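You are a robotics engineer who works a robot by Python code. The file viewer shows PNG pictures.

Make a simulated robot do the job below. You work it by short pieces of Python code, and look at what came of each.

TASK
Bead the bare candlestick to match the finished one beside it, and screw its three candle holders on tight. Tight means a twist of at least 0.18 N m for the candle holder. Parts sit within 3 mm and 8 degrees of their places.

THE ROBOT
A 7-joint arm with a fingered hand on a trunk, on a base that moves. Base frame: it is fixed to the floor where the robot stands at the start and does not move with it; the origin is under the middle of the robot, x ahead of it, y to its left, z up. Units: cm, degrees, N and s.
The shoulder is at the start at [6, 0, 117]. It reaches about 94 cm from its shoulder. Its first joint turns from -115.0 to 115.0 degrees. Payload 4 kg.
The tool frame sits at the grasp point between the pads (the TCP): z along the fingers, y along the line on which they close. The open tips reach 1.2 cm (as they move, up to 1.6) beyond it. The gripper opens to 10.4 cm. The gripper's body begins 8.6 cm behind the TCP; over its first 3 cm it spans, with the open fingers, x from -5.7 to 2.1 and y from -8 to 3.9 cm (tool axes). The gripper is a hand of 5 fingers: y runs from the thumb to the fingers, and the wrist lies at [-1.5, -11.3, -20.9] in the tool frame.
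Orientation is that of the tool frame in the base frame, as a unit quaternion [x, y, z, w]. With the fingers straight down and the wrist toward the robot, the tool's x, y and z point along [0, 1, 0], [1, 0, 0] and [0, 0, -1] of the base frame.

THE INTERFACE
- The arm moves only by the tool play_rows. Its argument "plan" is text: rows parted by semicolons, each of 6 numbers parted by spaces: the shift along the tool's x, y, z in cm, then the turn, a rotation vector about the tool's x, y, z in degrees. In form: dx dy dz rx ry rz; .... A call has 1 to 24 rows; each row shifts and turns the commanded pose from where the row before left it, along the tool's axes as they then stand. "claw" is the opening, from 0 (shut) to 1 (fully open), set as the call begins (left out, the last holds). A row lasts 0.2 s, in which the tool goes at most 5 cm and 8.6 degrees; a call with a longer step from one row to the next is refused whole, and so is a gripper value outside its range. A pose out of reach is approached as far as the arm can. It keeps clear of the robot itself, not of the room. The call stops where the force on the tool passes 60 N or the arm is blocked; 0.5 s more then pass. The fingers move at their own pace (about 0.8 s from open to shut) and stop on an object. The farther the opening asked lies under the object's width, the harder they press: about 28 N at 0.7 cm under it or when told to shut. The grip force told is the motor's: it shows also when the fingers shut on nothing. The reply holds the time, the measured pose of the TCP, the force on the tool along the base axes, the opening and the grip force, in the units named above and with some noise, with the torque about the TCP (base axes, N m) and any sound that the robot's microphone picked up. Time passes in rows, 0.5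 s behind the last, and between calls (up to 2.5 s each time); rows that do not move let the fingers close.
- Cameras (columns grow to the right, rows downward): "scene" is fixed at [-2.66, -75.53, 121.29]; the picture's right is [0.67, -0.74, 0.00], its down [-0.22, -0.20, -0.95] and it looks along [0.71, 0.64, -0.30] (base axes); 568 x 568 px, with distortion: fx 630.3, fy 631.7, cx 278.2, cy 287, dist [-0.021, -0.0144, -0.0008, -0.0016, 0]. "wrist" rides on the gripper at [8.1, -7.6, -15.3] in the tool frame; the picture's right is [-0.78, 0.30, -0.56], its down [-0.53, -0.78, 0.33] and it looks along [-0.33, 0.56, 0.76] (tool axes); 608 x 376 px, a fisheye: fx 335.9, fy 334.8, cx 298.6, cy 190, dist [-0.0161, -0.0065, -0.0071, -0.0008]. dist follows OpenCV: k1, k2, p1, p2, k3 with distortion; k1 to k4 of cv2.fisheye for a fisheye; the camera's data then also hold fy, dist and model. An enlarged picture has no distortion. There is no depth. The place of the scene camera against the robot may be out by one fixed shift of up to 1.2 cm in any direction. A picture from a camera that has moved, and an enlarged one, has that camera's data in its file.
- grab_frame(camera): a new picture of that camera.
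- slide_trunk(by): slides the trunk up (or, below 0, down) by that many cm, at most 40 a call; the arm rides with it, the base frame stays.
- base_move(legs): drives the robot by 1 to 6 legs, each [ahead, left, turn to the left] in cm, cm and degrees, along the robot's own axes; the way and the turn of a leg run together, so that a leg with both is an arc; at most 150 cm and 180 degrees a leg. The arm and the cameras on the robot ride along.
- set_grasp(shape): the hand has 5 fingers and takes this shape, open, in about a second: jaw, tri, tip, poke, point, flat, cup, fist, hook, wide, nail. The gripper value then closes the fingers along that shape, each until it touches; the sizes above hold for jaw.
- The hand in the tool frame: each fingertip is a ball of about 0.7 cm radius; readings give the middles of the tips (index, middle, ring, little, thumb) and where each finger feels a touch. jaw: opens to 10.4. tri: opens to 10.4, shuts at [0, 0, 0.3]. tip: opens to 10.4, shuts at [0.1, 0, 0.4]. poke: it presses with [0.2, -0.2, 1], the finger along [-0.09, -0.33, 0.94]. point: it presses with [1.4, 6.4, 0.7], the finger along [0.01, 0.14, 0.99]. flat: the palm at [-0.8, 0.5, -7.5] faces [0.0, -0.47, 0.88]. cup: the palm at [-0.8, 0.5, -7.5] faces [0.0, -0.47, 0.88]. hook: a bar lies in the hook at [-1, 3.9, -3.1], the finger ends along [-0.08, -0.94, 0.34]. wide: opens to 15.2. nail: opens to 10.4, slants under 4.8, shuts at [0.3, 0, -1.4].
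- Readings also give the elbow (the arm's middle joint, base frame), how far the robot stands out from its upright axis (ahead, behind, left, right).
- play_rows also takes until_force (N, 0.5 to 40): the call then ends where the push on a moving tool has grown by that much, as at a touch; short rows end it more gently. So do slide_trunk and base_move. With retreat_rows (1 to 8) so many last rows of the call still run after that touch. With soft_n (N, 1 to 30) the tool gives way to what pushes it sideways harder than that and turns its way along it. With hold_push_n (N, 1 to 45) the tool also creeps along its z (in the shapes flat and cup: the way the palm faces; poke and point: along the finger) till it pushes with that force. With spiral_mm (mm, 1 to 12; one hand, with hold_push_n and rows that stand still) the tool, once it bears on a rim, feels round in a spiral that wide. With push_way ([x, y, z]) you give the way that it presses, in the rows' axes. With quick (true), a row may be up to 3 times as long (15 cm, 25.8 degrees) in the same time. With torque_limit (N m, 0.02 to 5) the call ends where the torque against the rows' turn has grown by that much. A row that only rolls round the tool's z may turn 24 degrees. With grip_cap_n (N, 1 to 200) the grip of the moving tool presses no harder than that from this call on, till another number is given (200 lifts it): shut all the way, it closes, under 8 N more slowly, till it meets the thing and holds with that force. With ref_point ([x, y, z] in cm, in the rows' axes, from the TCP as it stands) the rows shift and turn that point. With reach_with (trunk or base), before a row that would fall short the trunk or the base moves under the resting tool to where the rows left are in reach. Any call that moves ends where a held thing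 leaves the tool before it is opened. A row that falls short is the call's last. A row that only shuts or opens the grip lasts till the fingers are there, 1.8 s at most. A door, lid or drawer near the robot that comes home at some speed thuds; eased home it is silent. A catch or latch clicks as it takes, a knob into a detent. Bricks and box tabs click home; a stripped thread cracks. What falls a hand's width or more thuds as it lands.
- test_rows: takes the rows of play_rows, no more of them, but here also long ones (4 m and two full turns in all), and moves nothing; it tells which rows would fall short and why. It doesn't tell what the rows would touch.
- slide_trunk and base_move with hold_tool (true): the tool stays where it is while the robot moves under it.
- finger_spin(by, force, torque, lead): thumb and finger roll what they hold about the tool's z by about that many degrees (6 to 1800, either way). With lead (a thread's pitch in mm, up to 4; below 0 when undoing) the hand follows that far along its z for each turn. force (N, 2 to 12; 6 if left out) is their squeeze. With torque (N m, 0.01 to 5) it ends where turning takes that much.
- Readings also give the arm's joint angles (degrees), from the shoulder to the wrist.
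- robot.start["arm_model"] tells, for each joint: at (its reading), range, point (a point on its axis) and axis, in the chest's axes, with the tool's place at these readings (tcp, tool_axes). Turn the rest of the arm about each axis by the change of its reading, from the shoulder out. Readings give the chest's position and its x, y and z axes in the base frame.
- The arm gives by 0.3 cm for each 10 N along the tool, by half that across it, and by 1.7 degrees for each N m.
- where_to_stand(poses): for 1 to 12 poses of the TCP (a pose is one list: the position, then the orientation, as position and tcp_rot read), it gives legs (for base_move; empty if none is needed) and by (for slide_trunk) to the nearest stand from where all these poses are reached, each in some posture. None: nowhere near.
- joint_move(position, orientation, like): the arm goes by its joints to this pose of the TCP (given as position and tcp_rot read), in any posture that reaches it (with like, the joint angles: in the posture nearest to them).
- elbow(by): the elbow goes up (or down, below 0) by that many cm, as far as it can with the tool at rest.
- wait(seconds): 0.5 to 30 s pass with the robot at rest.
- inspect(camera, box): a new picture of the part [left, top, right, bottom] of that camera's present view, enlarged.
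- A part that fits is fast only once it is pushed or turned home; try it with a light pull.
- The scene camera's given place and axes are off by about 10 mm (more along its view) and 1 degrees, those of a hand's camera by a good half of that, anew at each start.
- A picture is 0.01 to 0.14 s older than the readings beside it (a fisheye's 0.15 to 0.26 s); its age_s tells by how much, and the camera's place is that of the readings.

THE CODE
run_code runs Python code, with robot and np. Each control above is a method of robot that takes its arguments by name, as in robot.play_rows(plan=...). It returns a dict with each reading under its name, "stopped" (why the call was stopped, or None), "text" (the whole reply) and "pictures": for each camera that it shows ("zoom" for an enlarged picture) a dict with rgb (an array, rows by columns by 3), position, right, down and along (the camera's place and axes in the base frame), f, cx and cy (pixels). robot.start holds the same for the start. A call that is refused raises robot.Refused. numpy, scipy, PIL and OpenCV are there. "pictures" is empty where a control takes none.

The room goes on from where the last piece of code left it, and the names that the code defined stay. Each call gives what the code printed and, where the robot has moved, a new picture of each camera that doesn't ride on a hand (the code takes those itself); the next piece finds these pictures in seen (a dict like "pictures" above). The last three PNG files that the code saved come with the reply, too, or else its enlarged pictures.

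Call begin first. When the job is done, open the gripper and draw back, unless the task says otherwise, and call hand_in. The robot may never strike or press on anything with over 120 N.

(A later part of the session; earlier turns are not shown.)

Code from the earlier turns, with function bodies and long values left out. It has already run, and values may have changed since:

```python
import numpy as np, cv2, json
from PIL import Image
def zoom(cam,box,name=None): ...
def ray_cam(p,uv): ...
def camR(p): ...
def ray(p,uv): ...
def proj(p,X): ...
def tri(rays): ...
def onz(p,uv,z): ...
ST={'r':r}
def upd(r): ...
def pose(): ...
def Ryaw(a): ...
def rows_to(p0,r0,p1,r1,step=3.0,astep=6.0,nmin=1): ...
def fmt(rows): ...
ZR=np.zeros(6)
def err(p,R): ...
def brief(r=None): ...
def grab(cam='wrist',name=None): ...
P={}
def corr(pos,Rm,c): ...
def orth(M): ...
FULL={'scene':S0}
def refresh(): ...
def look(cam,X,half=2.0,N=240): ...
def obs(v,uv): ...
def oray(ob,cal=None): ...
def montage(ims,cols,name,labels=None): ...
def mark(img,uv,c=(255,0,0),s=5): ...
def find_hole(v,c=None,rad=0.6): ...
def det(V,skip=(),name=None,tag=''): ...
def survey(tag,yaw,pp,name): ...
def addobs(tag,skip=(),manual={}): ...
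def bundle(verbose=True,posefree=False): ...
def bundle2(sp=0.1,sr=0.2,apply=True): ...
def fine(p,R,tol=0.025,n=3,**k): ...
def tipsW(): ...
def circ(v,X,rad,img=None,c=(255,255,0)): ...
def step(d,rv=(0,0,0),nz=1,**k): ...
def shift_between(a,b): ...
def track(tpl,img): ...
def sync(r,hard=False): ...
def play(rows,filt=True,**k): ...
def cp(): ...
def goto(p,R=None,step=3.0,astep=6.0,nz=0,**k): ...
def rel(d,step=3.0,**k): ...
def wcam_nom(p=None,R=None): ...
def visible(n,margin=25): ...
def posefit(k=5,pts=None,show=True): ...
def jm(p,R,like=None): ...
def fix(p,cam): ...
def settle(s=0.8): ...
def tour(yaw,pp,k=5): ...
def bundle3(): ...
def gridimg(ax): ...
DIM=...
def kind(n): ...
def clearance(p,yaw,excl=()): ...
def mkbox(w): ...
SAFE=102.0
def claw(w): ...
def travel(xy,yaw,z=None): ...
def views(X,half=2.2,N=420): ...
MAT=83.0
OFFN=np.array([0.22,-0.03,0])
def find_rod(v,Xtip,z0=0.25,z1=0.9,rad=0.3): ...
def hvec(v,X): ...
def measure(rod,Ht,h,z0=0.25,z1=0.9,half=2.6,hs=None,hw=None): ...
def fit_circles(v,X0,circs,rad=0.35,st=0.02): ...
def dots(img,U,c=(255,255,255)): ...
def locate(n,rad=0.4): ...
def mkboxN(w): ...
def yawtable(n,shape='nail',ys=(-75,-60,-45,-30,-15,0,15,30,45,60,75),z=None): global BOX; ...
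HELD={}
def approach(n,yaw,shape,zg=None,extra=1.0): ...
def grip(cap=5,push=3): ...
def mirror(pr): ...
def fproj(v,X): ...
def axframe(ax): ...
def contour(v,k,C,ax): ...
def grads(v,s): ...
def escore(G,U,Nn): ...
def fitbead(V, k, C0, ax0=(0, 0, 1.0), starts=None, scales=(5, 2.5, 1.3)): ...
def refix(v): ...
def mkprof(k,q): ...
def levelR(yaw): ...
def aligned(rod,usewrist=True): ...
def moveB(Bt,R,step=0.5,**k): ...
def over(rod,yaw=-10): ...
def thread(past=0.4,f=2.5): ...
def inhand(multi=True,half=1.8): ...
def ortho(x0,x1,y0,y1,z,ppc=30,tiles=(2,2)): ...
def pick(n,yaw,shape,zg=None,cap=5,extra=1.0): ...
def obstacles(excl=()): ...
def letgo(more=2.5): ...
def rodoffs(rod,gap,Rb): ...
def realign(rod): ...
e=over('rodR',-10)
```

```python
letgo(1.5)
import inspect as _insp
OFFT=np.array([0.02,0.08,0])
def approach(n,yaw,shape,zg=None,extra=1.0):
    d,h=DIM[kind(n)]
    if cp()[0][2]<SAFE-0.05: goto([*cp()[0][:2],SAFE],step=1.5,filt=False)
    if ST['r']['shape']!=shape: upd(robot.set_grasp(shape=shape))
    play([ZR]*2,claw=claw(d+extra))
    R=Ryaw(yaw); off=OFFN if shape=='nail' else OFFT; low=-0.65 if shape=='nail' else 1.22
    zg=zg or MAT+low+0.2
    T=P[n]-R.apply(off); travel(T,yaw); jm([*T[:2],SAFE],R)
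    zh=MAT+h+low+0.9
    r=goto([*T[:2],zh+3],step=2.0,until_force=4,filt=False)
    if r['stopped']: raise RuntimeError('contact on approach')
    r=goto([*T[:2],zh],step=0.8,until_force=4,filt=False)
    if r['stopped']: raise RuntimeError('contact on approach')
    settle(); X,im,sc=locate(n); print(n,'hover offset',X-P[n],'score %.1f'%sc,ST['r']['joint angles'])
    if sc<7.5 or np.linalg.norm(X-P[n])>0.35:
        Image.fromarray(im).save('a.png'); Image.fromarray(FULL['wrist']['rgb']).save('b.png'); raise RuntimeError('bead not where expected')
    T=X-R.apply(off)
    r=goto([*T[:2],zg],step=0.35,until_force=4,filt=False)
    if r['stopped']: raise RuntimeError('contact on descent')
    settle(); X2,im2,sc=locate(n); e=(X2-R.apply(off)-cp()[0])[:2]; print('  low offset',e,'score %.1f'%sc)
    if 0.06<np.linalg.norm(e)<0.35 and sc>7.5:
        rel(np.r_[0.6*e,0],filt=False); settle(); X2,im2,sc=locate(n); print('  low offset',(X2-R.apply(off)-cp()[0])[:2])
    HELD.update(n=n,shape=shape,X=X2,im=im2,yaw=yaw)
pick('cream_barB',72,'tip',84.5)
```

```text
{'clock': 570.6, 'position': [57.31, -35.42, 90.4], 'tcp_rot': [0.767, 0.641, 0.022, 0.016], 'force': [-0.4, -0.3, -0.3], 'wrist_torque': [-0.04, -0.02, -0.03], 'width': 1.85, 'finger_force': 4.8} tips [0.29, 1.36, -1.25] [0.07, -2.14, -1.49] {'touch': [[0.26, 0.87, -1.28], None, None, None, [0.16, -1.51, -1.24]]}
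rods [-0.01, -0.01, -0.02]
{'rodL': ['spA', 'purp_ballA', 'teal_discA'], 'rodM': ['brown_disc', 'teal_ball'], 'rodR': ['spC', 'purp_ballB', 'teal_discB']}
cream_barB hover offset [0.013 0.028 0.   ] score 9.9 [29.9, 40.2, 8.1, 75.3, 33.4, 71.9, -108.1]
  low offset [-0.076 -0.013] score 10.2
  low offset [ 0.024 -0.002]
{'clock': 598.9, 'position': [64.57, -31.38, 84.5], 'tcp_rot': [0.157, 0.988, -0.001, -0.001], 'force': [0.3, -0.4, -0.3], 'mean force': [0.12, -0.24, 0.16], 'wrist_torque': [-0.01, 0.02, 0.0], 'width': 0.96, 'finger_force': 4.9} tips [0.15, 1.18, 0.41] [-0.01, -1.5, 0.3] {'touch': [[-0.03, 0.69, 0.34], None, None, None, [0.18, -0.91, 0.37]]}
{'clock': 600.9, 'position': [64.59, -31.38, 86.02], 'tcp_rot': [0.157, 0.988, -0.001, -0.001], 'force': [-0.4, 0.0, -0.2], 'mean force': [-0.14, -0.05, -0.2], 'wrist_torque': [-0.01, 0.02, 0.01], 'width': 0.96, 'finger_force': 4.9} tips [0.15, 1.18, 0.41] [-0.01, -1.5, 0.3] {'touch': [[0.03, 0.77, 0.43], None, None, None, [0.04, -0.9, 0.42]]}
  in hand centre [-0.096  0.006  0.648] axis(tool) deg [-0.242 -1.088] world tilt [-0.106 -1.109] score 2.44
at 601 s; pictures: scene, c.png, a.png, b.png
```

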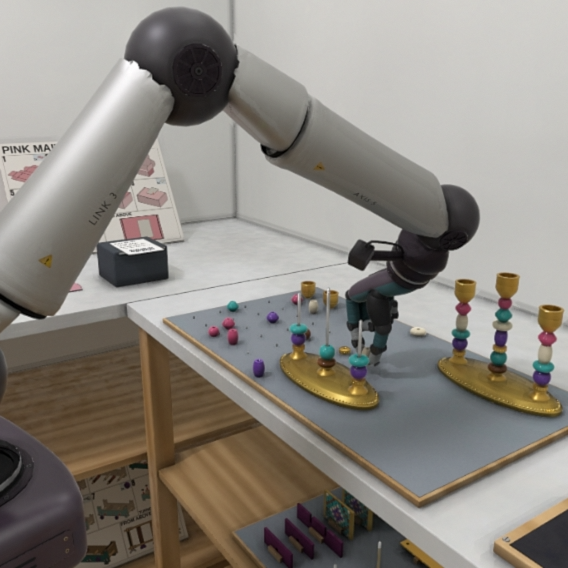

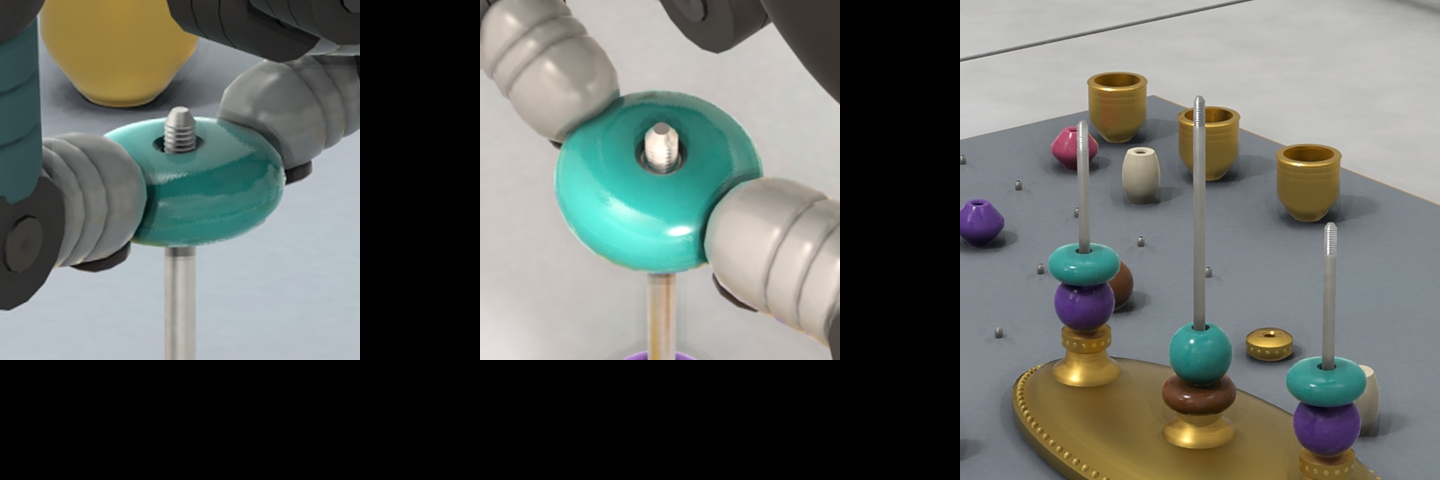

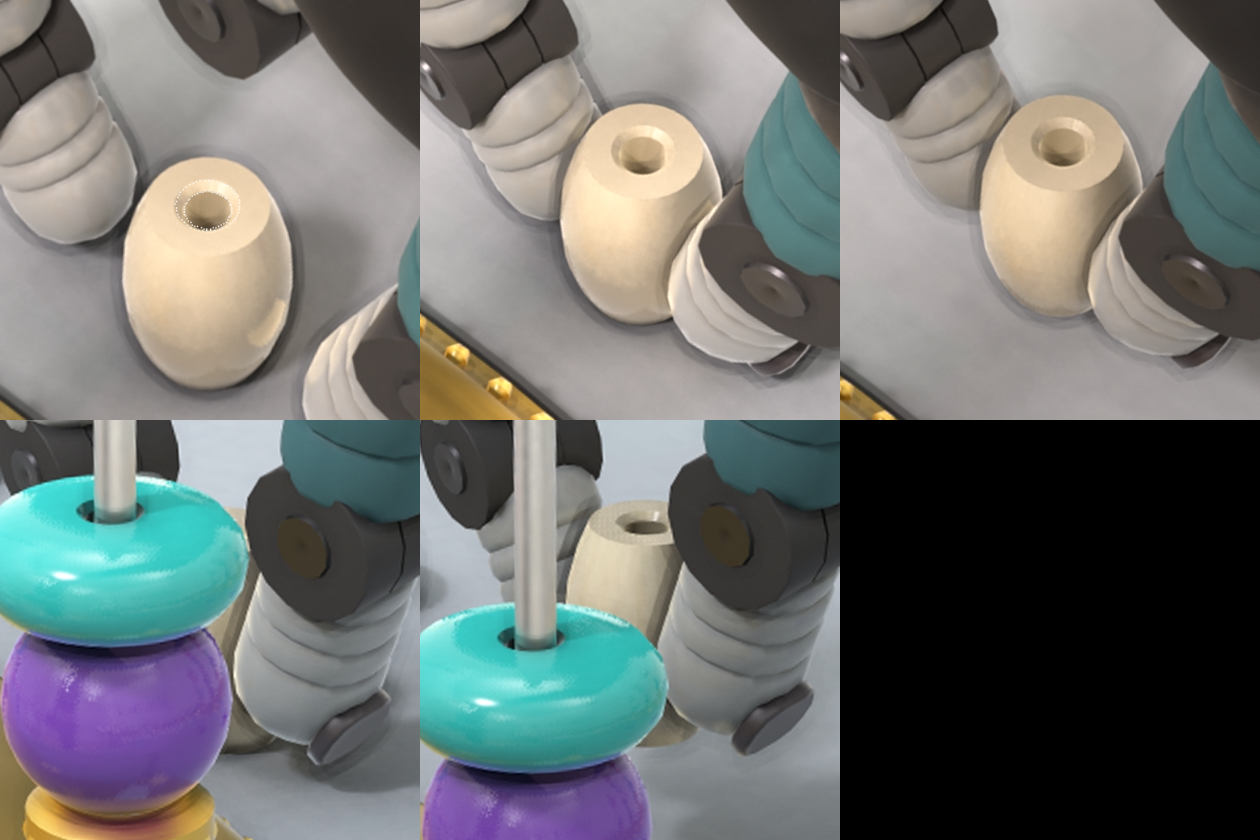

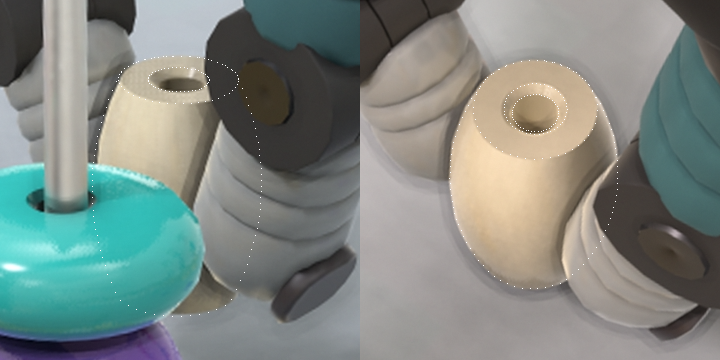

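```python
e=over('rodR',-15)
if e<0.08: print(thread())
```

```text
[17.8, 4.9, -5.3, 106.1, 8.9, 33.5, -13.9] 0.94
  in hand centre [-0.029  0.009  0.539] axis(tool) deg [0.426 1.86 ] world tilt [ 3.02  -0.117] score 3.16
  gap 2.11 rod offs [(-0.02, 46), (0.01, 87)] xy err [-0.021  0.054]
  in hand centre [ 0.017 -0.096  0.45 ] axis(tool) deg [0.792 1.193] world tilt [-0.55   0.526] score 3.25
  gap 0.49 rod offs [(-0.02, 47), (-0.03, 66)] xy err [-0.113  0.039]
  in hand centre [-0.025 -0.062  0.517] axis(tool) deg [0.633 1.122] world tilt [-0.659  0.391] score 3.21
  gap 0.42 rod offs [(-0.02, 47), (0.02, 77)] xy err [ 0.039 -0.009]
{'clock': 620.4, 'position': [57.28, -35.19, 92.93], 'tcp_rot': [0.793, 0.609, 0.011, 0.011], 'force': [-1.7, -1.1, -0.5], 'mean force': [-1.33, -0.71, 0.35], 'wrist_torque': [-0.01, 0.02, 0.03], 'width': 0.9, 'finger_force': 4.8} tips [0.11, 1.11, 0.43] [0.02, -1.48, 0.28] {'touch': [[-0.04, 0.72, 0.4], None, None, None, [-0.03, -0.95, 0.4]]}
  went down 3.05 of 3.14
True
at 620 s; pictures: scene, b.png, c.png
```

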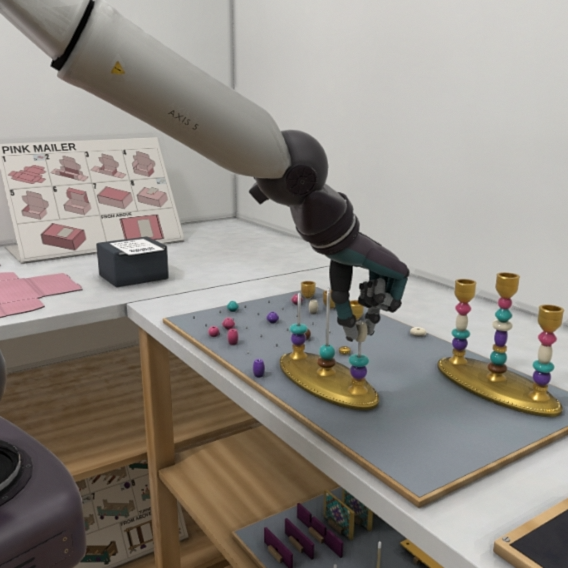

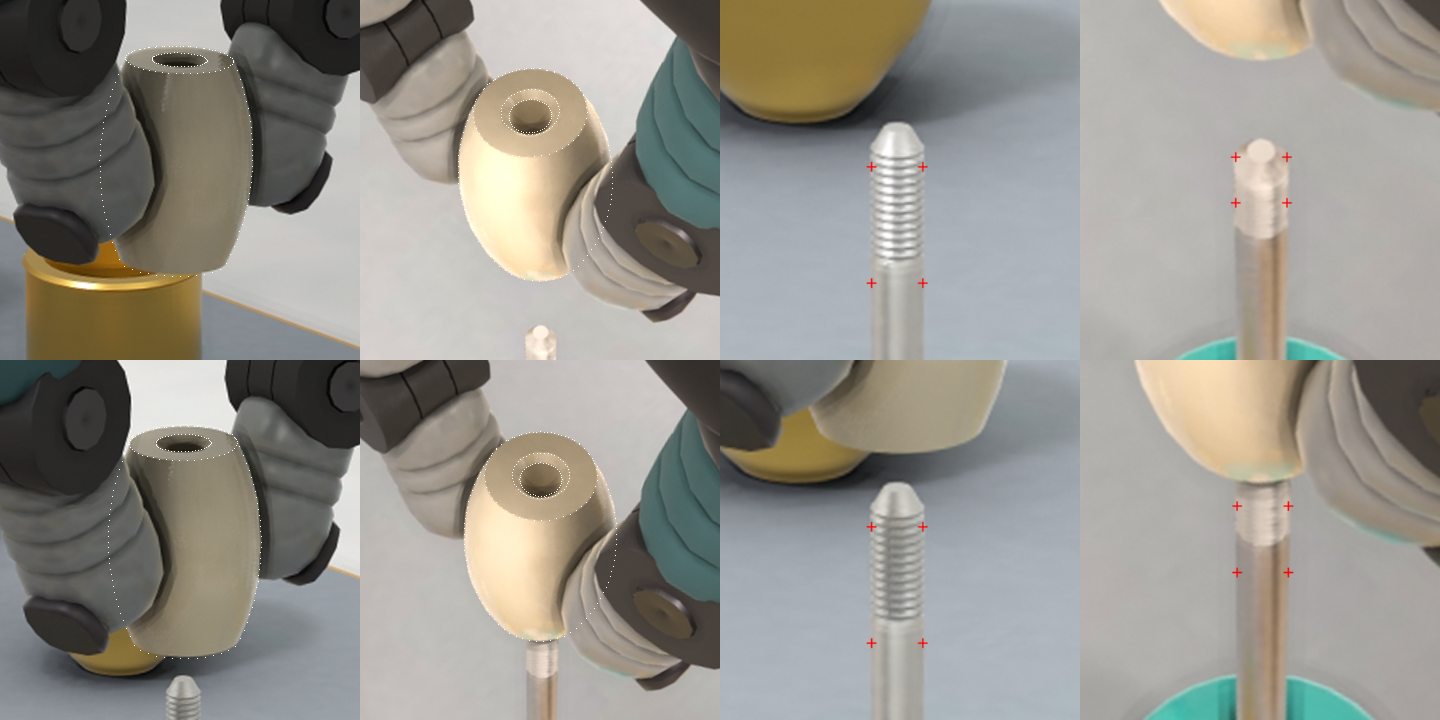

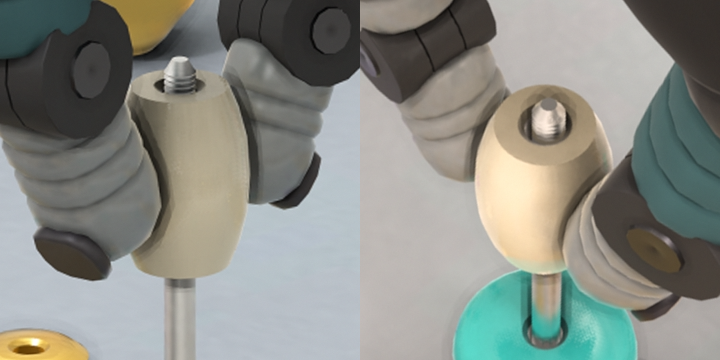

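```python
rel([-0.04,-0.02,0],filt=False); letgo(1.2)
yawtable('spB','nail',ys=(-105,-90,-75,30,45,60,75,90,97,105,112,120))
yawtable('purp_bar','tip',ys=(-120,-105,-90,-75,-60,-45,-30,-15,0,15,60,75,90,105),z=84.5)
p0,r0=cp()
for y in(97,105):
    rows=rows_to(p0,r0,np.r_[P['spB'][:2],SAFE],Ryaw(y),50,40)+[np.r_[0,0,19.6,0,0,0]]; print(robot.test_rows(plan=fmt(rows))['text'])
```

```text
{'clock': 622.2, 'position': [57.17, -35.05, 91.75], 'tcp_rot': [0.793, 0.609, 0.011, 0.011], 'force': [-0.2, 0.1, -0.1], 'wrist_torque': [0.0, 0.01, 0.02], 'width': 0.9, 'finger_force': 4.9} tips [0.15, 1.18, 0.54] [0.02, -1.48, 0.28] {'touch': [[-0.02, 0.62, 0.41], None, None, None, [0.0, -1.07, 0.4]]}
rods [-0.01, -0.01, -0.02]
{'rodL': ['spA', 'purp_ballA', 'teal_discA'], 'rodM': ['brown_disc', 'teal_ball'], 'rodR': ['spC', 'purp_ballB', 'teal_discB', 'cream_barB']}
spB nail -105:1.0 base| -90:1.2 rodLb| -75:0.5 rodLb| 30:-0.1 rodM| 45:0.6 rodM| 60:0.6 rodM| 75:0.6 rodM| 90:1.0 rodM| 97:2.1 rodM| 105:2.1 brown_ball| 112:1.8 brown_ball| 120:1.3 brown_ball|
purp_bar tip -120:2.8 rodLb| -105:2.2 base| -90:1.5 base| -75:0.8 base| -60:0.5 base| -45:0.5 base| -30:0.5 base| -15:0.5 base| 0:0.6 base| 15:0.1 rodLb| 60:-0.1 rodLb| 75:0.2 rodLb| 90:-0.2 rodM| 105:0.4 rodL|
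every row is in reach
fingertips at the last pose, as now bent (base frame): [[68.2, -22.7, 81.9], [69.4, -25.1, 87.2], [71.0, -25.2, 88.0], [72.1, -25.1, 88.6], [68.7, -26.8, 82.1]]
every row is in reach
fingertips at the last pose, as now bent (base frame): [[67.9, -22.7, 81.9], [69.4, -24.9, 87.2], [71.1, -24.8, 88.0], [72.1, -24.6, 88.6], [69.0, -26.8, 82.1]]
at 628 s; pictures: scene, c.png
```

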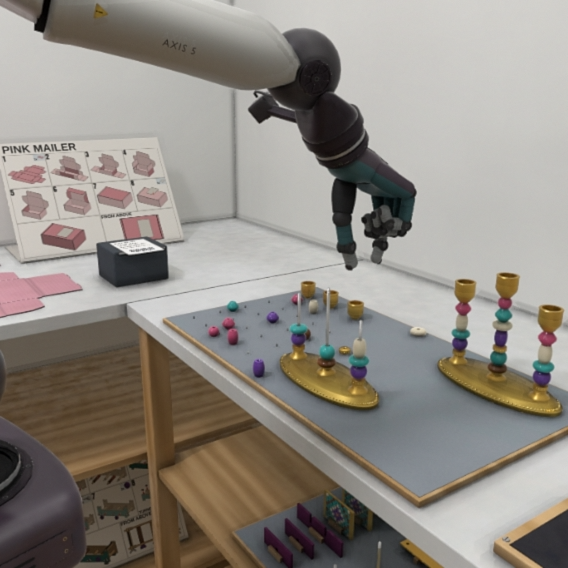

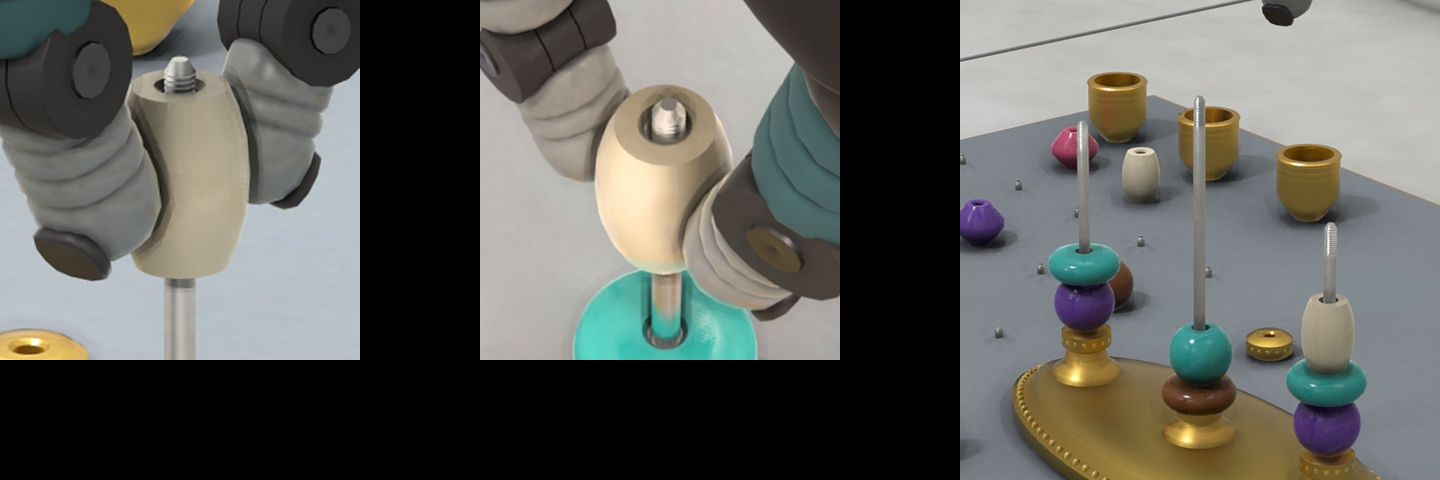

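```python
pick('spB',102,'nail',cap=5); print(ST['r']['elbow'])
```

```text
spB hover offset [0.026 0.072 0.   ] score 10.5 [21.1, 54.3, 13.0, 56.6, 23.0, 86.0, -118.7]
  low offset [ 0.018 -0.01 ] score 10.4
{'clock': 651.5, 'position': [68.79, -24.63, 82.37], 'tcp_rot': [-0.102, 0.995, 0.0, 0.002], 'force': [0.8, 0.0, 3.8], 'mean force': [0.52, 0.13, 4.14], 'wrist_torque': [0.06, 0.04, 0.02], 'width': 1.37, 'finger_force': 5.0} tips [0.27, 1.29, -1.41] [0.23, -1.49, -1.56] {'touch': [[0.33, 1.17, -1.07], None, None, None, [0.43, -0.93, -1.42]]}
{'clock': 653.3, 'position': [68.65, -24.67, 83.71], 'tcp_rot': [-0.102, 0.995, -0.001, 0.002], 'force': [0.1, 0.0, -1.8], 'mean force': [0.29, 0.07, -0.24], 'wrist_torque': [0.0, -0.02, -0.02], 'width': 1.25, 'finger_force': 5.0} tips [0.27, 1.29, -1.41] [0.23, -1.49, -1.56] {'touch': [[0.33, 0.79, -1.27], None, None, None, [0.48, -0.88, -0.87]]}
  in hand centre [ 0.329 -0.017 -0.773] axis(tool) deg [  0.129 -12.378] world tilt [  2.163 -12.169] score 2.94
[39.88, -30.26, 116.74]
at 653 s; pictures: scene, a.png, b.png
```

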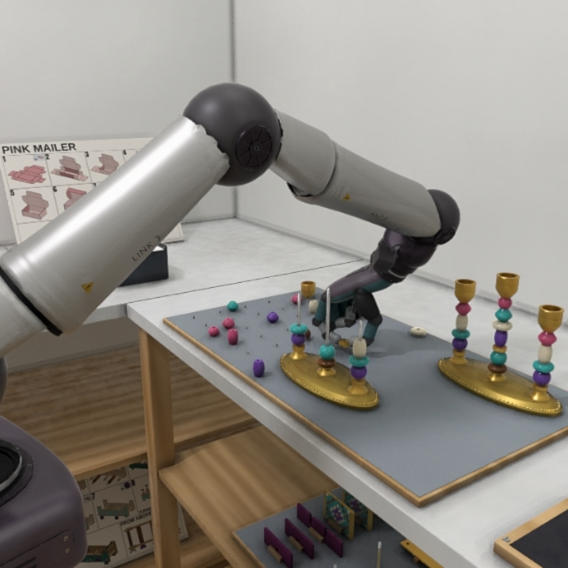

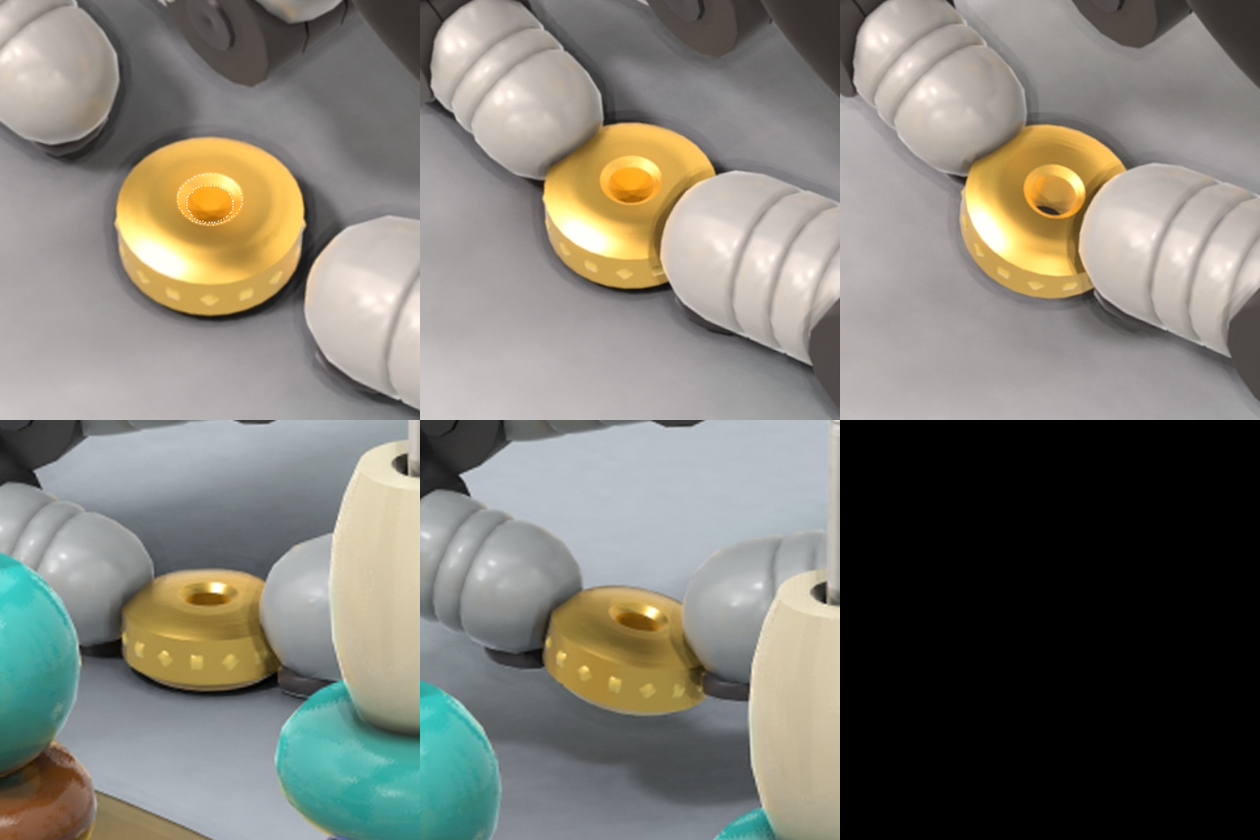

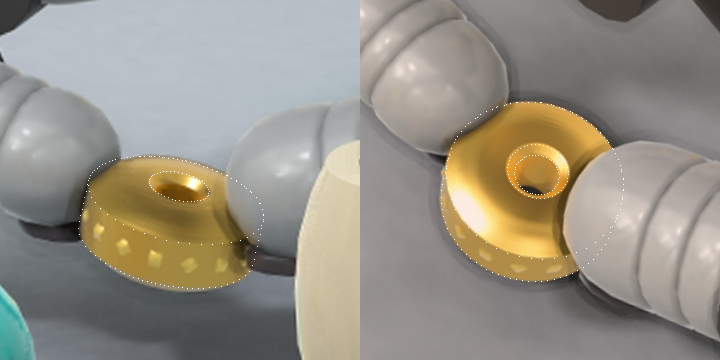

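```python
e=over('rodM',-10)
if e<0.08: print(thread())
```

```text
[9.4, 10.2, -5.4, 96.6, 4.2, 48.9, -6.3] 1.18
  in hand centre [ 0.406 -0.067 -0.786] axis(tool) deg [ -2.909 -17.257] world tilt [-5.514 -2.11 ] score 2.70
  gap 2.03 rod offs [(-0.01, 117), (0.005, 120)] xy err [0.015 0.092]
  in hand centre [ 0.326  0.068 -0.78 ] axis(tool) deg [ -4.263 -16.549] world tilt [ 0.479 -1.457] score 2.63
  gap 0.36 rod offs [(-0.01, 118), (0.07, 110)] xy err [ 0.166 -0.048]
  in hand centre [ 0.351 -0.007 -0.741] axis(tool) deg [ 1.353 -8.762] world tilt [9.297 2.72 ] score 2.65
  gap 0.35 rod offs [(-0.01, 118), (0.15, 112)] xy err [-0.027  0.05 ]
{'clock': 672.1, 'position': [58.38, -29.19, 94.89], 'tcp_rot': [0.757, 0.635, -0.117, -0.1], 'force': [0.1, 0.6, -0.2], 'mean force': [0.12, -0.21, -0.46], 'wrist_torque': [0.0, -0.03, -0.02], 'width': 1.16, 'finger_force': 5.3} tips [0.4, 1.33, -1.4] [0.15, -1.41, -1.55] {'touch': [[0.26, 0.79, -1.21], None, None, None, [0.34, -0.86, -0.8]]}
  went down 1.56 of 1.56
True
at 672 s; pictures: scene, b.png, c.png
```

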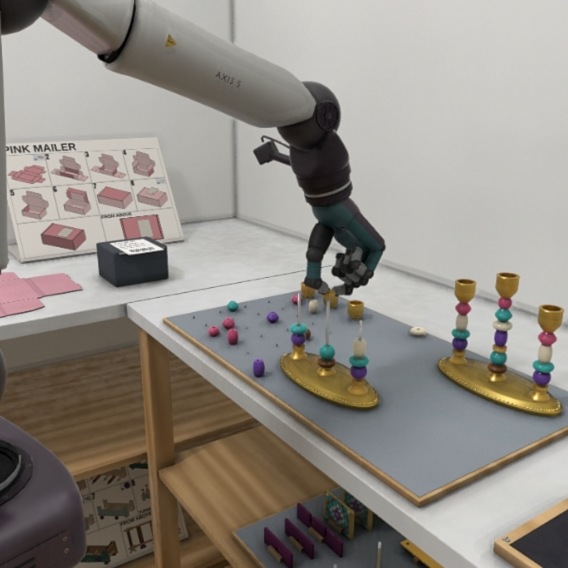

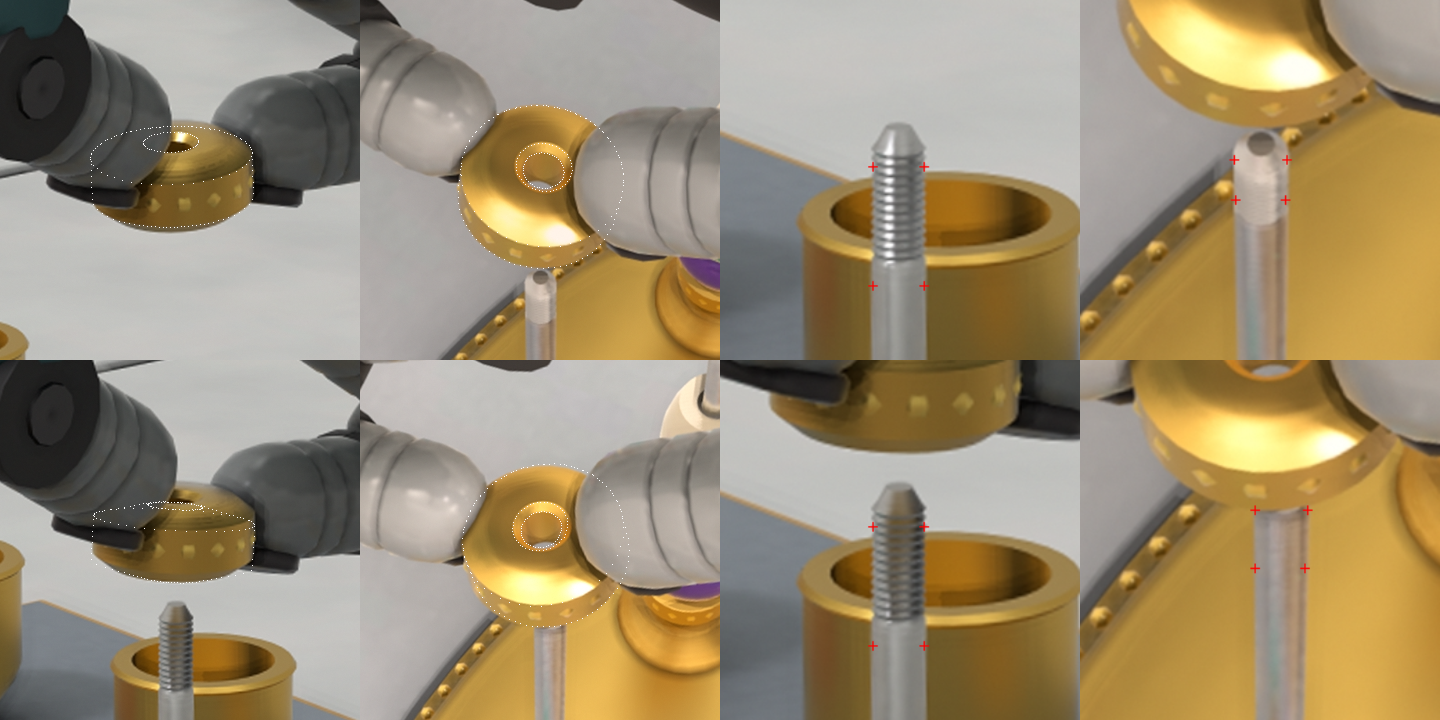

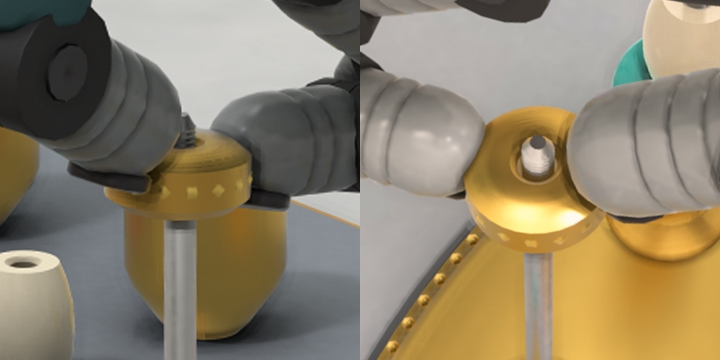

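```python
letgo(2.0)
upd(robot.set_grasp(shape='tip')); play([ZR]*2,claw=claw(2.7))
for y in(-40,-65,-90):
    r=travel(P['purp_bar'],y); print(y,r['joint angles'],r['elbow'])
```

```text
{'clock': 674.2, 'position': [58.39, -29.09, 92.85], 'tcp_rot': [0.757, 0.635, -0.117, -0.1], 'force': [1.5, -0.7, 0.7], 'wrist_torque': [0.01, 0.03, -0.02], 'width': 1.16, 'finger_force': 4.7} tips [0.4, 1.2, -1.42] [0.34, -1.49, -1.51] {'touch': [[0.36, 0.7, -1.16], None, None, None, [0.35, -0.86, -0.82]]}
rods [-0.01, -0.015, -0.02]
{'rodL': ['spA', 'purp_ballA', 'teal_discA'], 'rodM': ['brown_disc', 'teal_ball', 'spB'], 'rodR': ['spC', 'purp_ballB', 'teal_discB', 'cream_barB']}
-40 [-0.1, -4.2, 9.1, 108.3, -33.2, 54.8, 63.9] [10.76, -19.73, 131.71]
-65 [-2.3, 2.7, 12.5, 101.6, -39.0, 72.6, 90.9] [14.95, -19.99, 131.49]
-90 [-4.9, 10.8, 11.7, 92.8, -37.5, 89.2, 111.6] [19.57, -19.39, 131.06]
at 689 s; pictures: scene, c.png
```

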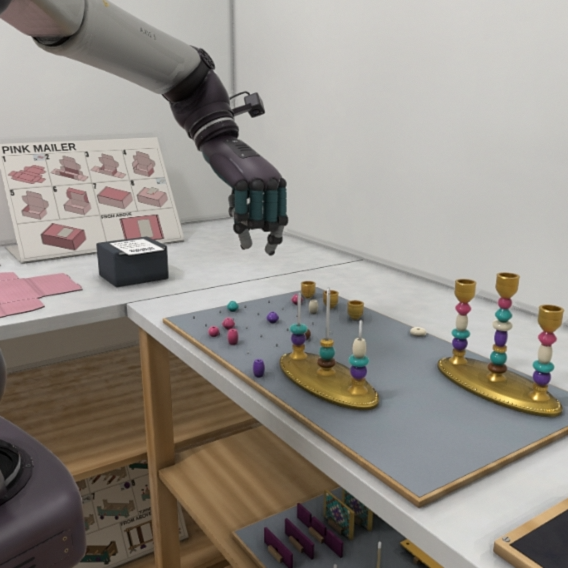

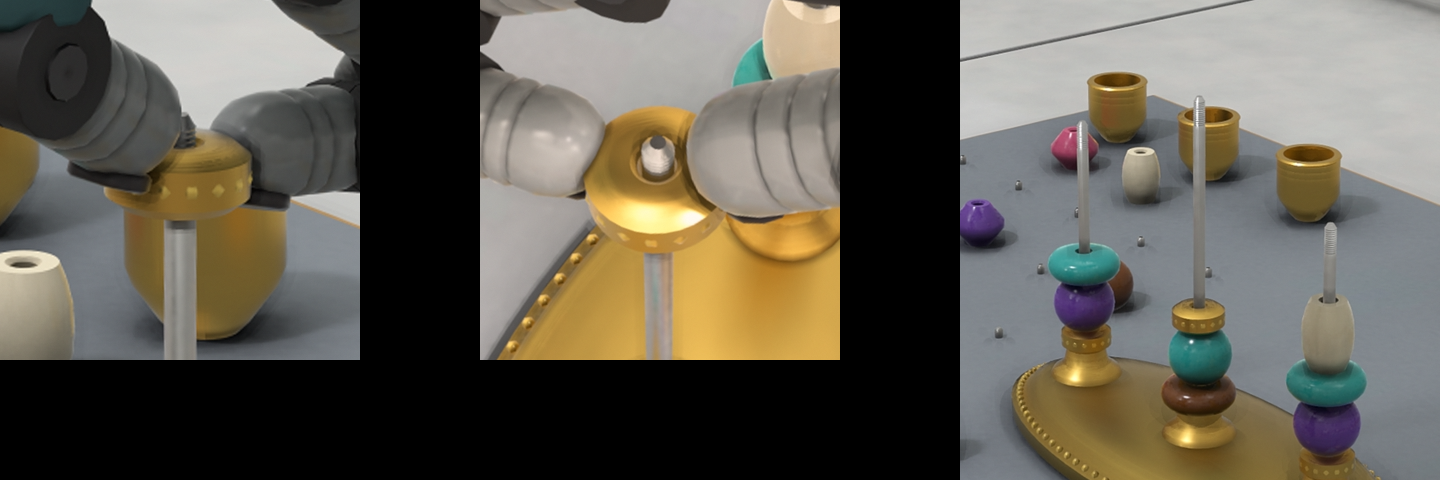

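```python
pick('purp_bar',-92,'tip',84.45)
```

```text
purp_bar hover offset [-0.023 -0.046  0.   ] score 9.3 [-7.1, 21.6, 9.7, 105.2, -40.7, 72.5, 128.0]
  low offset [-0.035  0.076] score 9.0
  low offset [0.031 0.016]
{'clock': 705.3, 'position': [53.8, -20.61, 84.4], 'tcp_rot': [1.0, -0.018, -0.001, 0.001], 'force': [0.2, 0.1, -1.2], 'mean force': [0.11, -0.01, 0.06], 'wrist_torque': [0.02, 0.01, 0.02], 'width': 0.79, 'finger_force': 5.0} tips [0.11, 1.31, 0.56] [-0.03, -1.44, 0.27] {'touch': [[0.0, 0.9, 0.46], None, None, None, [0.12, -0.82, 0.35]]}
{'clock': 707.3, 'position': [53.75, -20.6, 86.12], 'tcp_rot': [1.0, -0.018, -0.001, 0.001], 'force': [0.1, 0.0, -1.1], 'mean force': [-0.12, -0.15, -0.01], 'wrist_torque': [-0.01, 0.0, -0.02], 'width': 0.79, 'finger_force': 4.9} tips [0.11, 1.31, 0.56] [-0.03, -1.44, 0.27] {'touch': [[0.01, 0.78, 0.39], None, None, None, [0.06, -0.87, 0.34]]}
  in hand centre [ 0.11  -0.027  0.332] axis(tool) deg [-1.361  1.506] world tilt [-1.412 -1.457] score 2.68
at 707 s; pictures: scene, a.png, b.png
```

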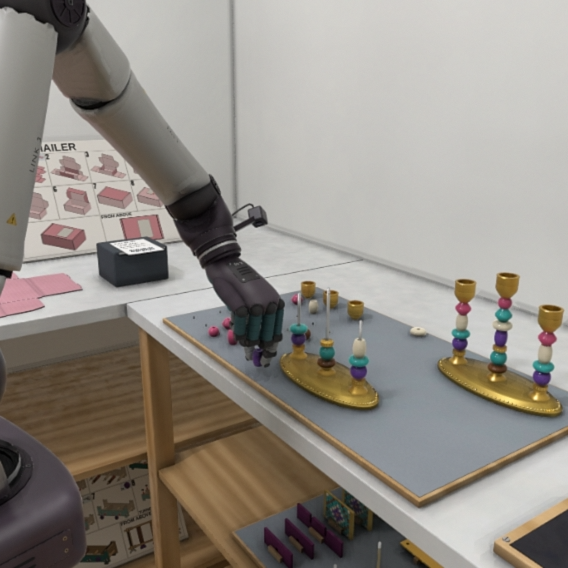

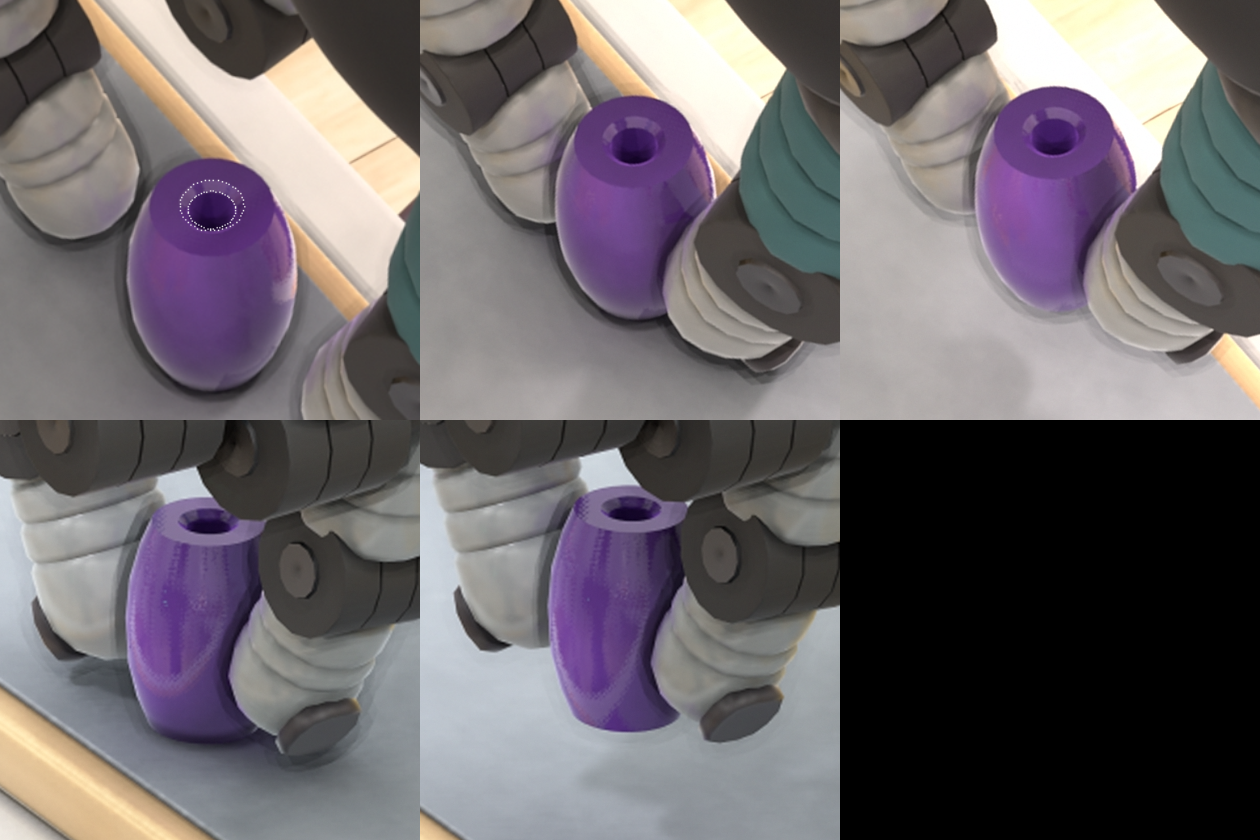

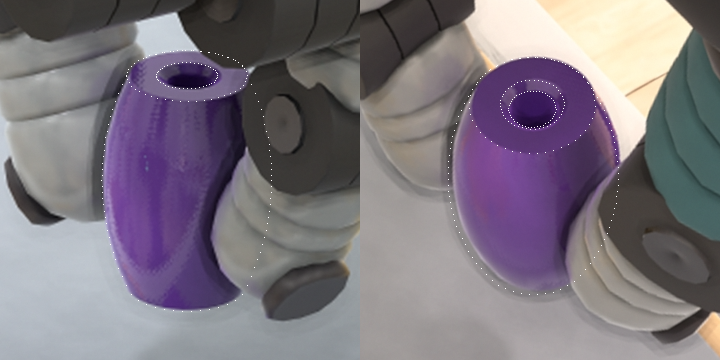

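```python
e=over('rodM',-15)
if e<0.08: print(thread())
```

```text
[9.1, 1.8, -2.4, 106.5, -6.0, 33.2, 6.8] 0.96
  in hand centre [ 0.094 -0.108  0.302] axis(tool) deg [0.01  1.229] world tilt [0.087 1.396] score 3.37
  gap 2.03 rod offs [(-0.01, 117), (0.06, 79)] xy err [-0.031  0.005]
  in hand centre [ 0.013 -0.125  0.338] axis(tool) deg [ 0.478 -0.155] world tilt [-1.128  2.205] score 3.34
  gap 0.37 rod offs [(-0.01, 117), (0.03, 71)] xy err [-0.037 -0.109]
  in hand centre [ 0.02  -0.129  0.359] axis(tool) deg [ 0.668 -0.155] world tilt [-1.078  2.389] score 3.26
  gap 0.35 rod offs [(-0.01, 117), (0.04, 68)] xy err [-0.003 -0.017]
{'clock': 726.1, 'position': [58.81, -28.82, 95.12], 'tcp_rot': [0.792, 0.61, -0.002, 0.019], 'force': [-1.4, -0.5, -0.4], 'mean force': [-0.66, 0.11, 0.09], 'wrist_torque': [0.02, 0.01, -0.01], 'width': 0.87, 'finger_force': 4.9} tips [0.04, 1.17, 0.42] [0.09, -1.52, 0.36] {'touch': [[-0.03, 0.67, 0.39], None, None, None, [0.15, -0.93, 0.3]]}
  went down 3.14 of 3.07
True
at 726 s; pictures: scene, b.png, c.png
```

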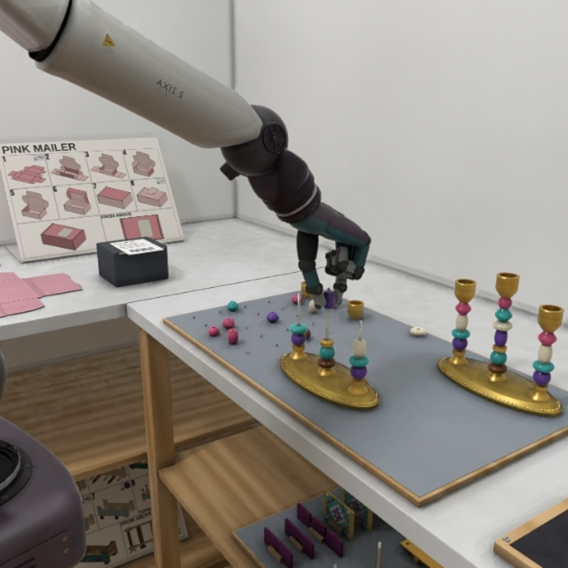

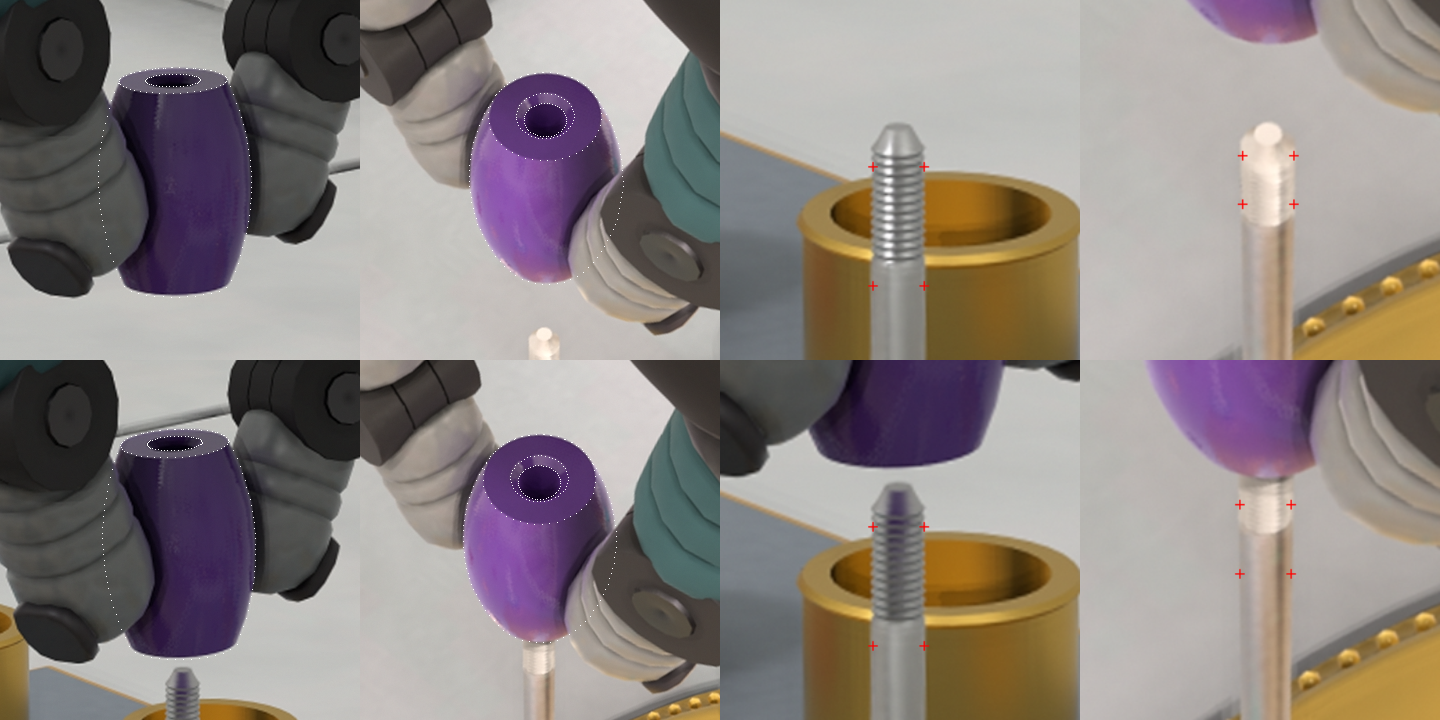

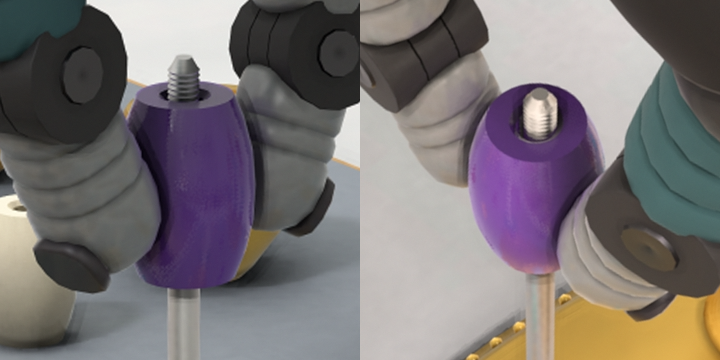

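```python
letgo(1.5)
yawtable('cream_disc','nail',ys=(-105,-90,-80,-60,60,75))
pick('cream_disc',-82,'nail')
```

```text
{'clock': 727.8, 'position': [58.74, -28.78, 93.57], 'tcp_rot': [0.792, 0.61, -0.002, 0.019], 'force': [0.0, 0.7, -0.1], 'wrist_torque': [0.02, -0.02, -0.02], 'width': 0.89, 'finger_force': 5.1} tips [0.04, 1.17, 0.42] [0.09, -1.52, 0.36] {'touch': [[0.03, 0.74, 0.33], None, None, None, [0.08, -0.93, 0.32]]}
rods [-0.01, -0.01, -0.02]
{'rodL': ['spA', 'purp_ballA', 'teal_discA'], 'rodM': ['brown_disc', 'teal_ball', 'spB', 'purp_bar'], 'rodR': ['spC', 'purp_ballB', 'teal_discB', 'cream_barB']}
cream_disc nail -105:5.0 hold3| -90:4.8 fbase| -80:4.4 fbase| -60:4.9 fbase| 60:0.8 finL| 75:1.3 finL|
Traceback (most recent call last):
  File "code69", line 4, in <module>
    pick('cream_disc',-82,'nail')
    ~~~~^^^^^^^^^^^^^^^^^^^^^^^^^
  File "code50", line 7, in pick
    approach(n,yaw,shape,zg,extra); ok=grip(cap); k=kind(n)
    ~~~~~~~~^^^^^^^^^^^^^^^^^^^^^^
  File "code61", line 12, in approach
    T=P[n]-R.apply(off); travel(T,yaw); jm([*T[:2],SAFE],R)
                                        ~~^^^^^^^^^^^^^^^^^
  File "code21", line 5, in jm
    r=upd(robot.joint_move(position=[float(x) for x in p],orientation=[float(x) for x in R.as_quat()],like=like or ST['r']['joint angles']))
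          ~~~~~~~~~~~~~~~~^^^^^^^^^^^^^^^^^^^^^^^^^^^^^^^^^^^^^^^^^^^^^^^^^^^^^^^^^^^^^^^^^^^^^^^^^^^^^^^^^^^^^^^^^^^^^^^^^^^^^^^^^^^^^^^^^
Refused: it found no way there; nothing moved
at 740 s; pictures: scene, c.png
```

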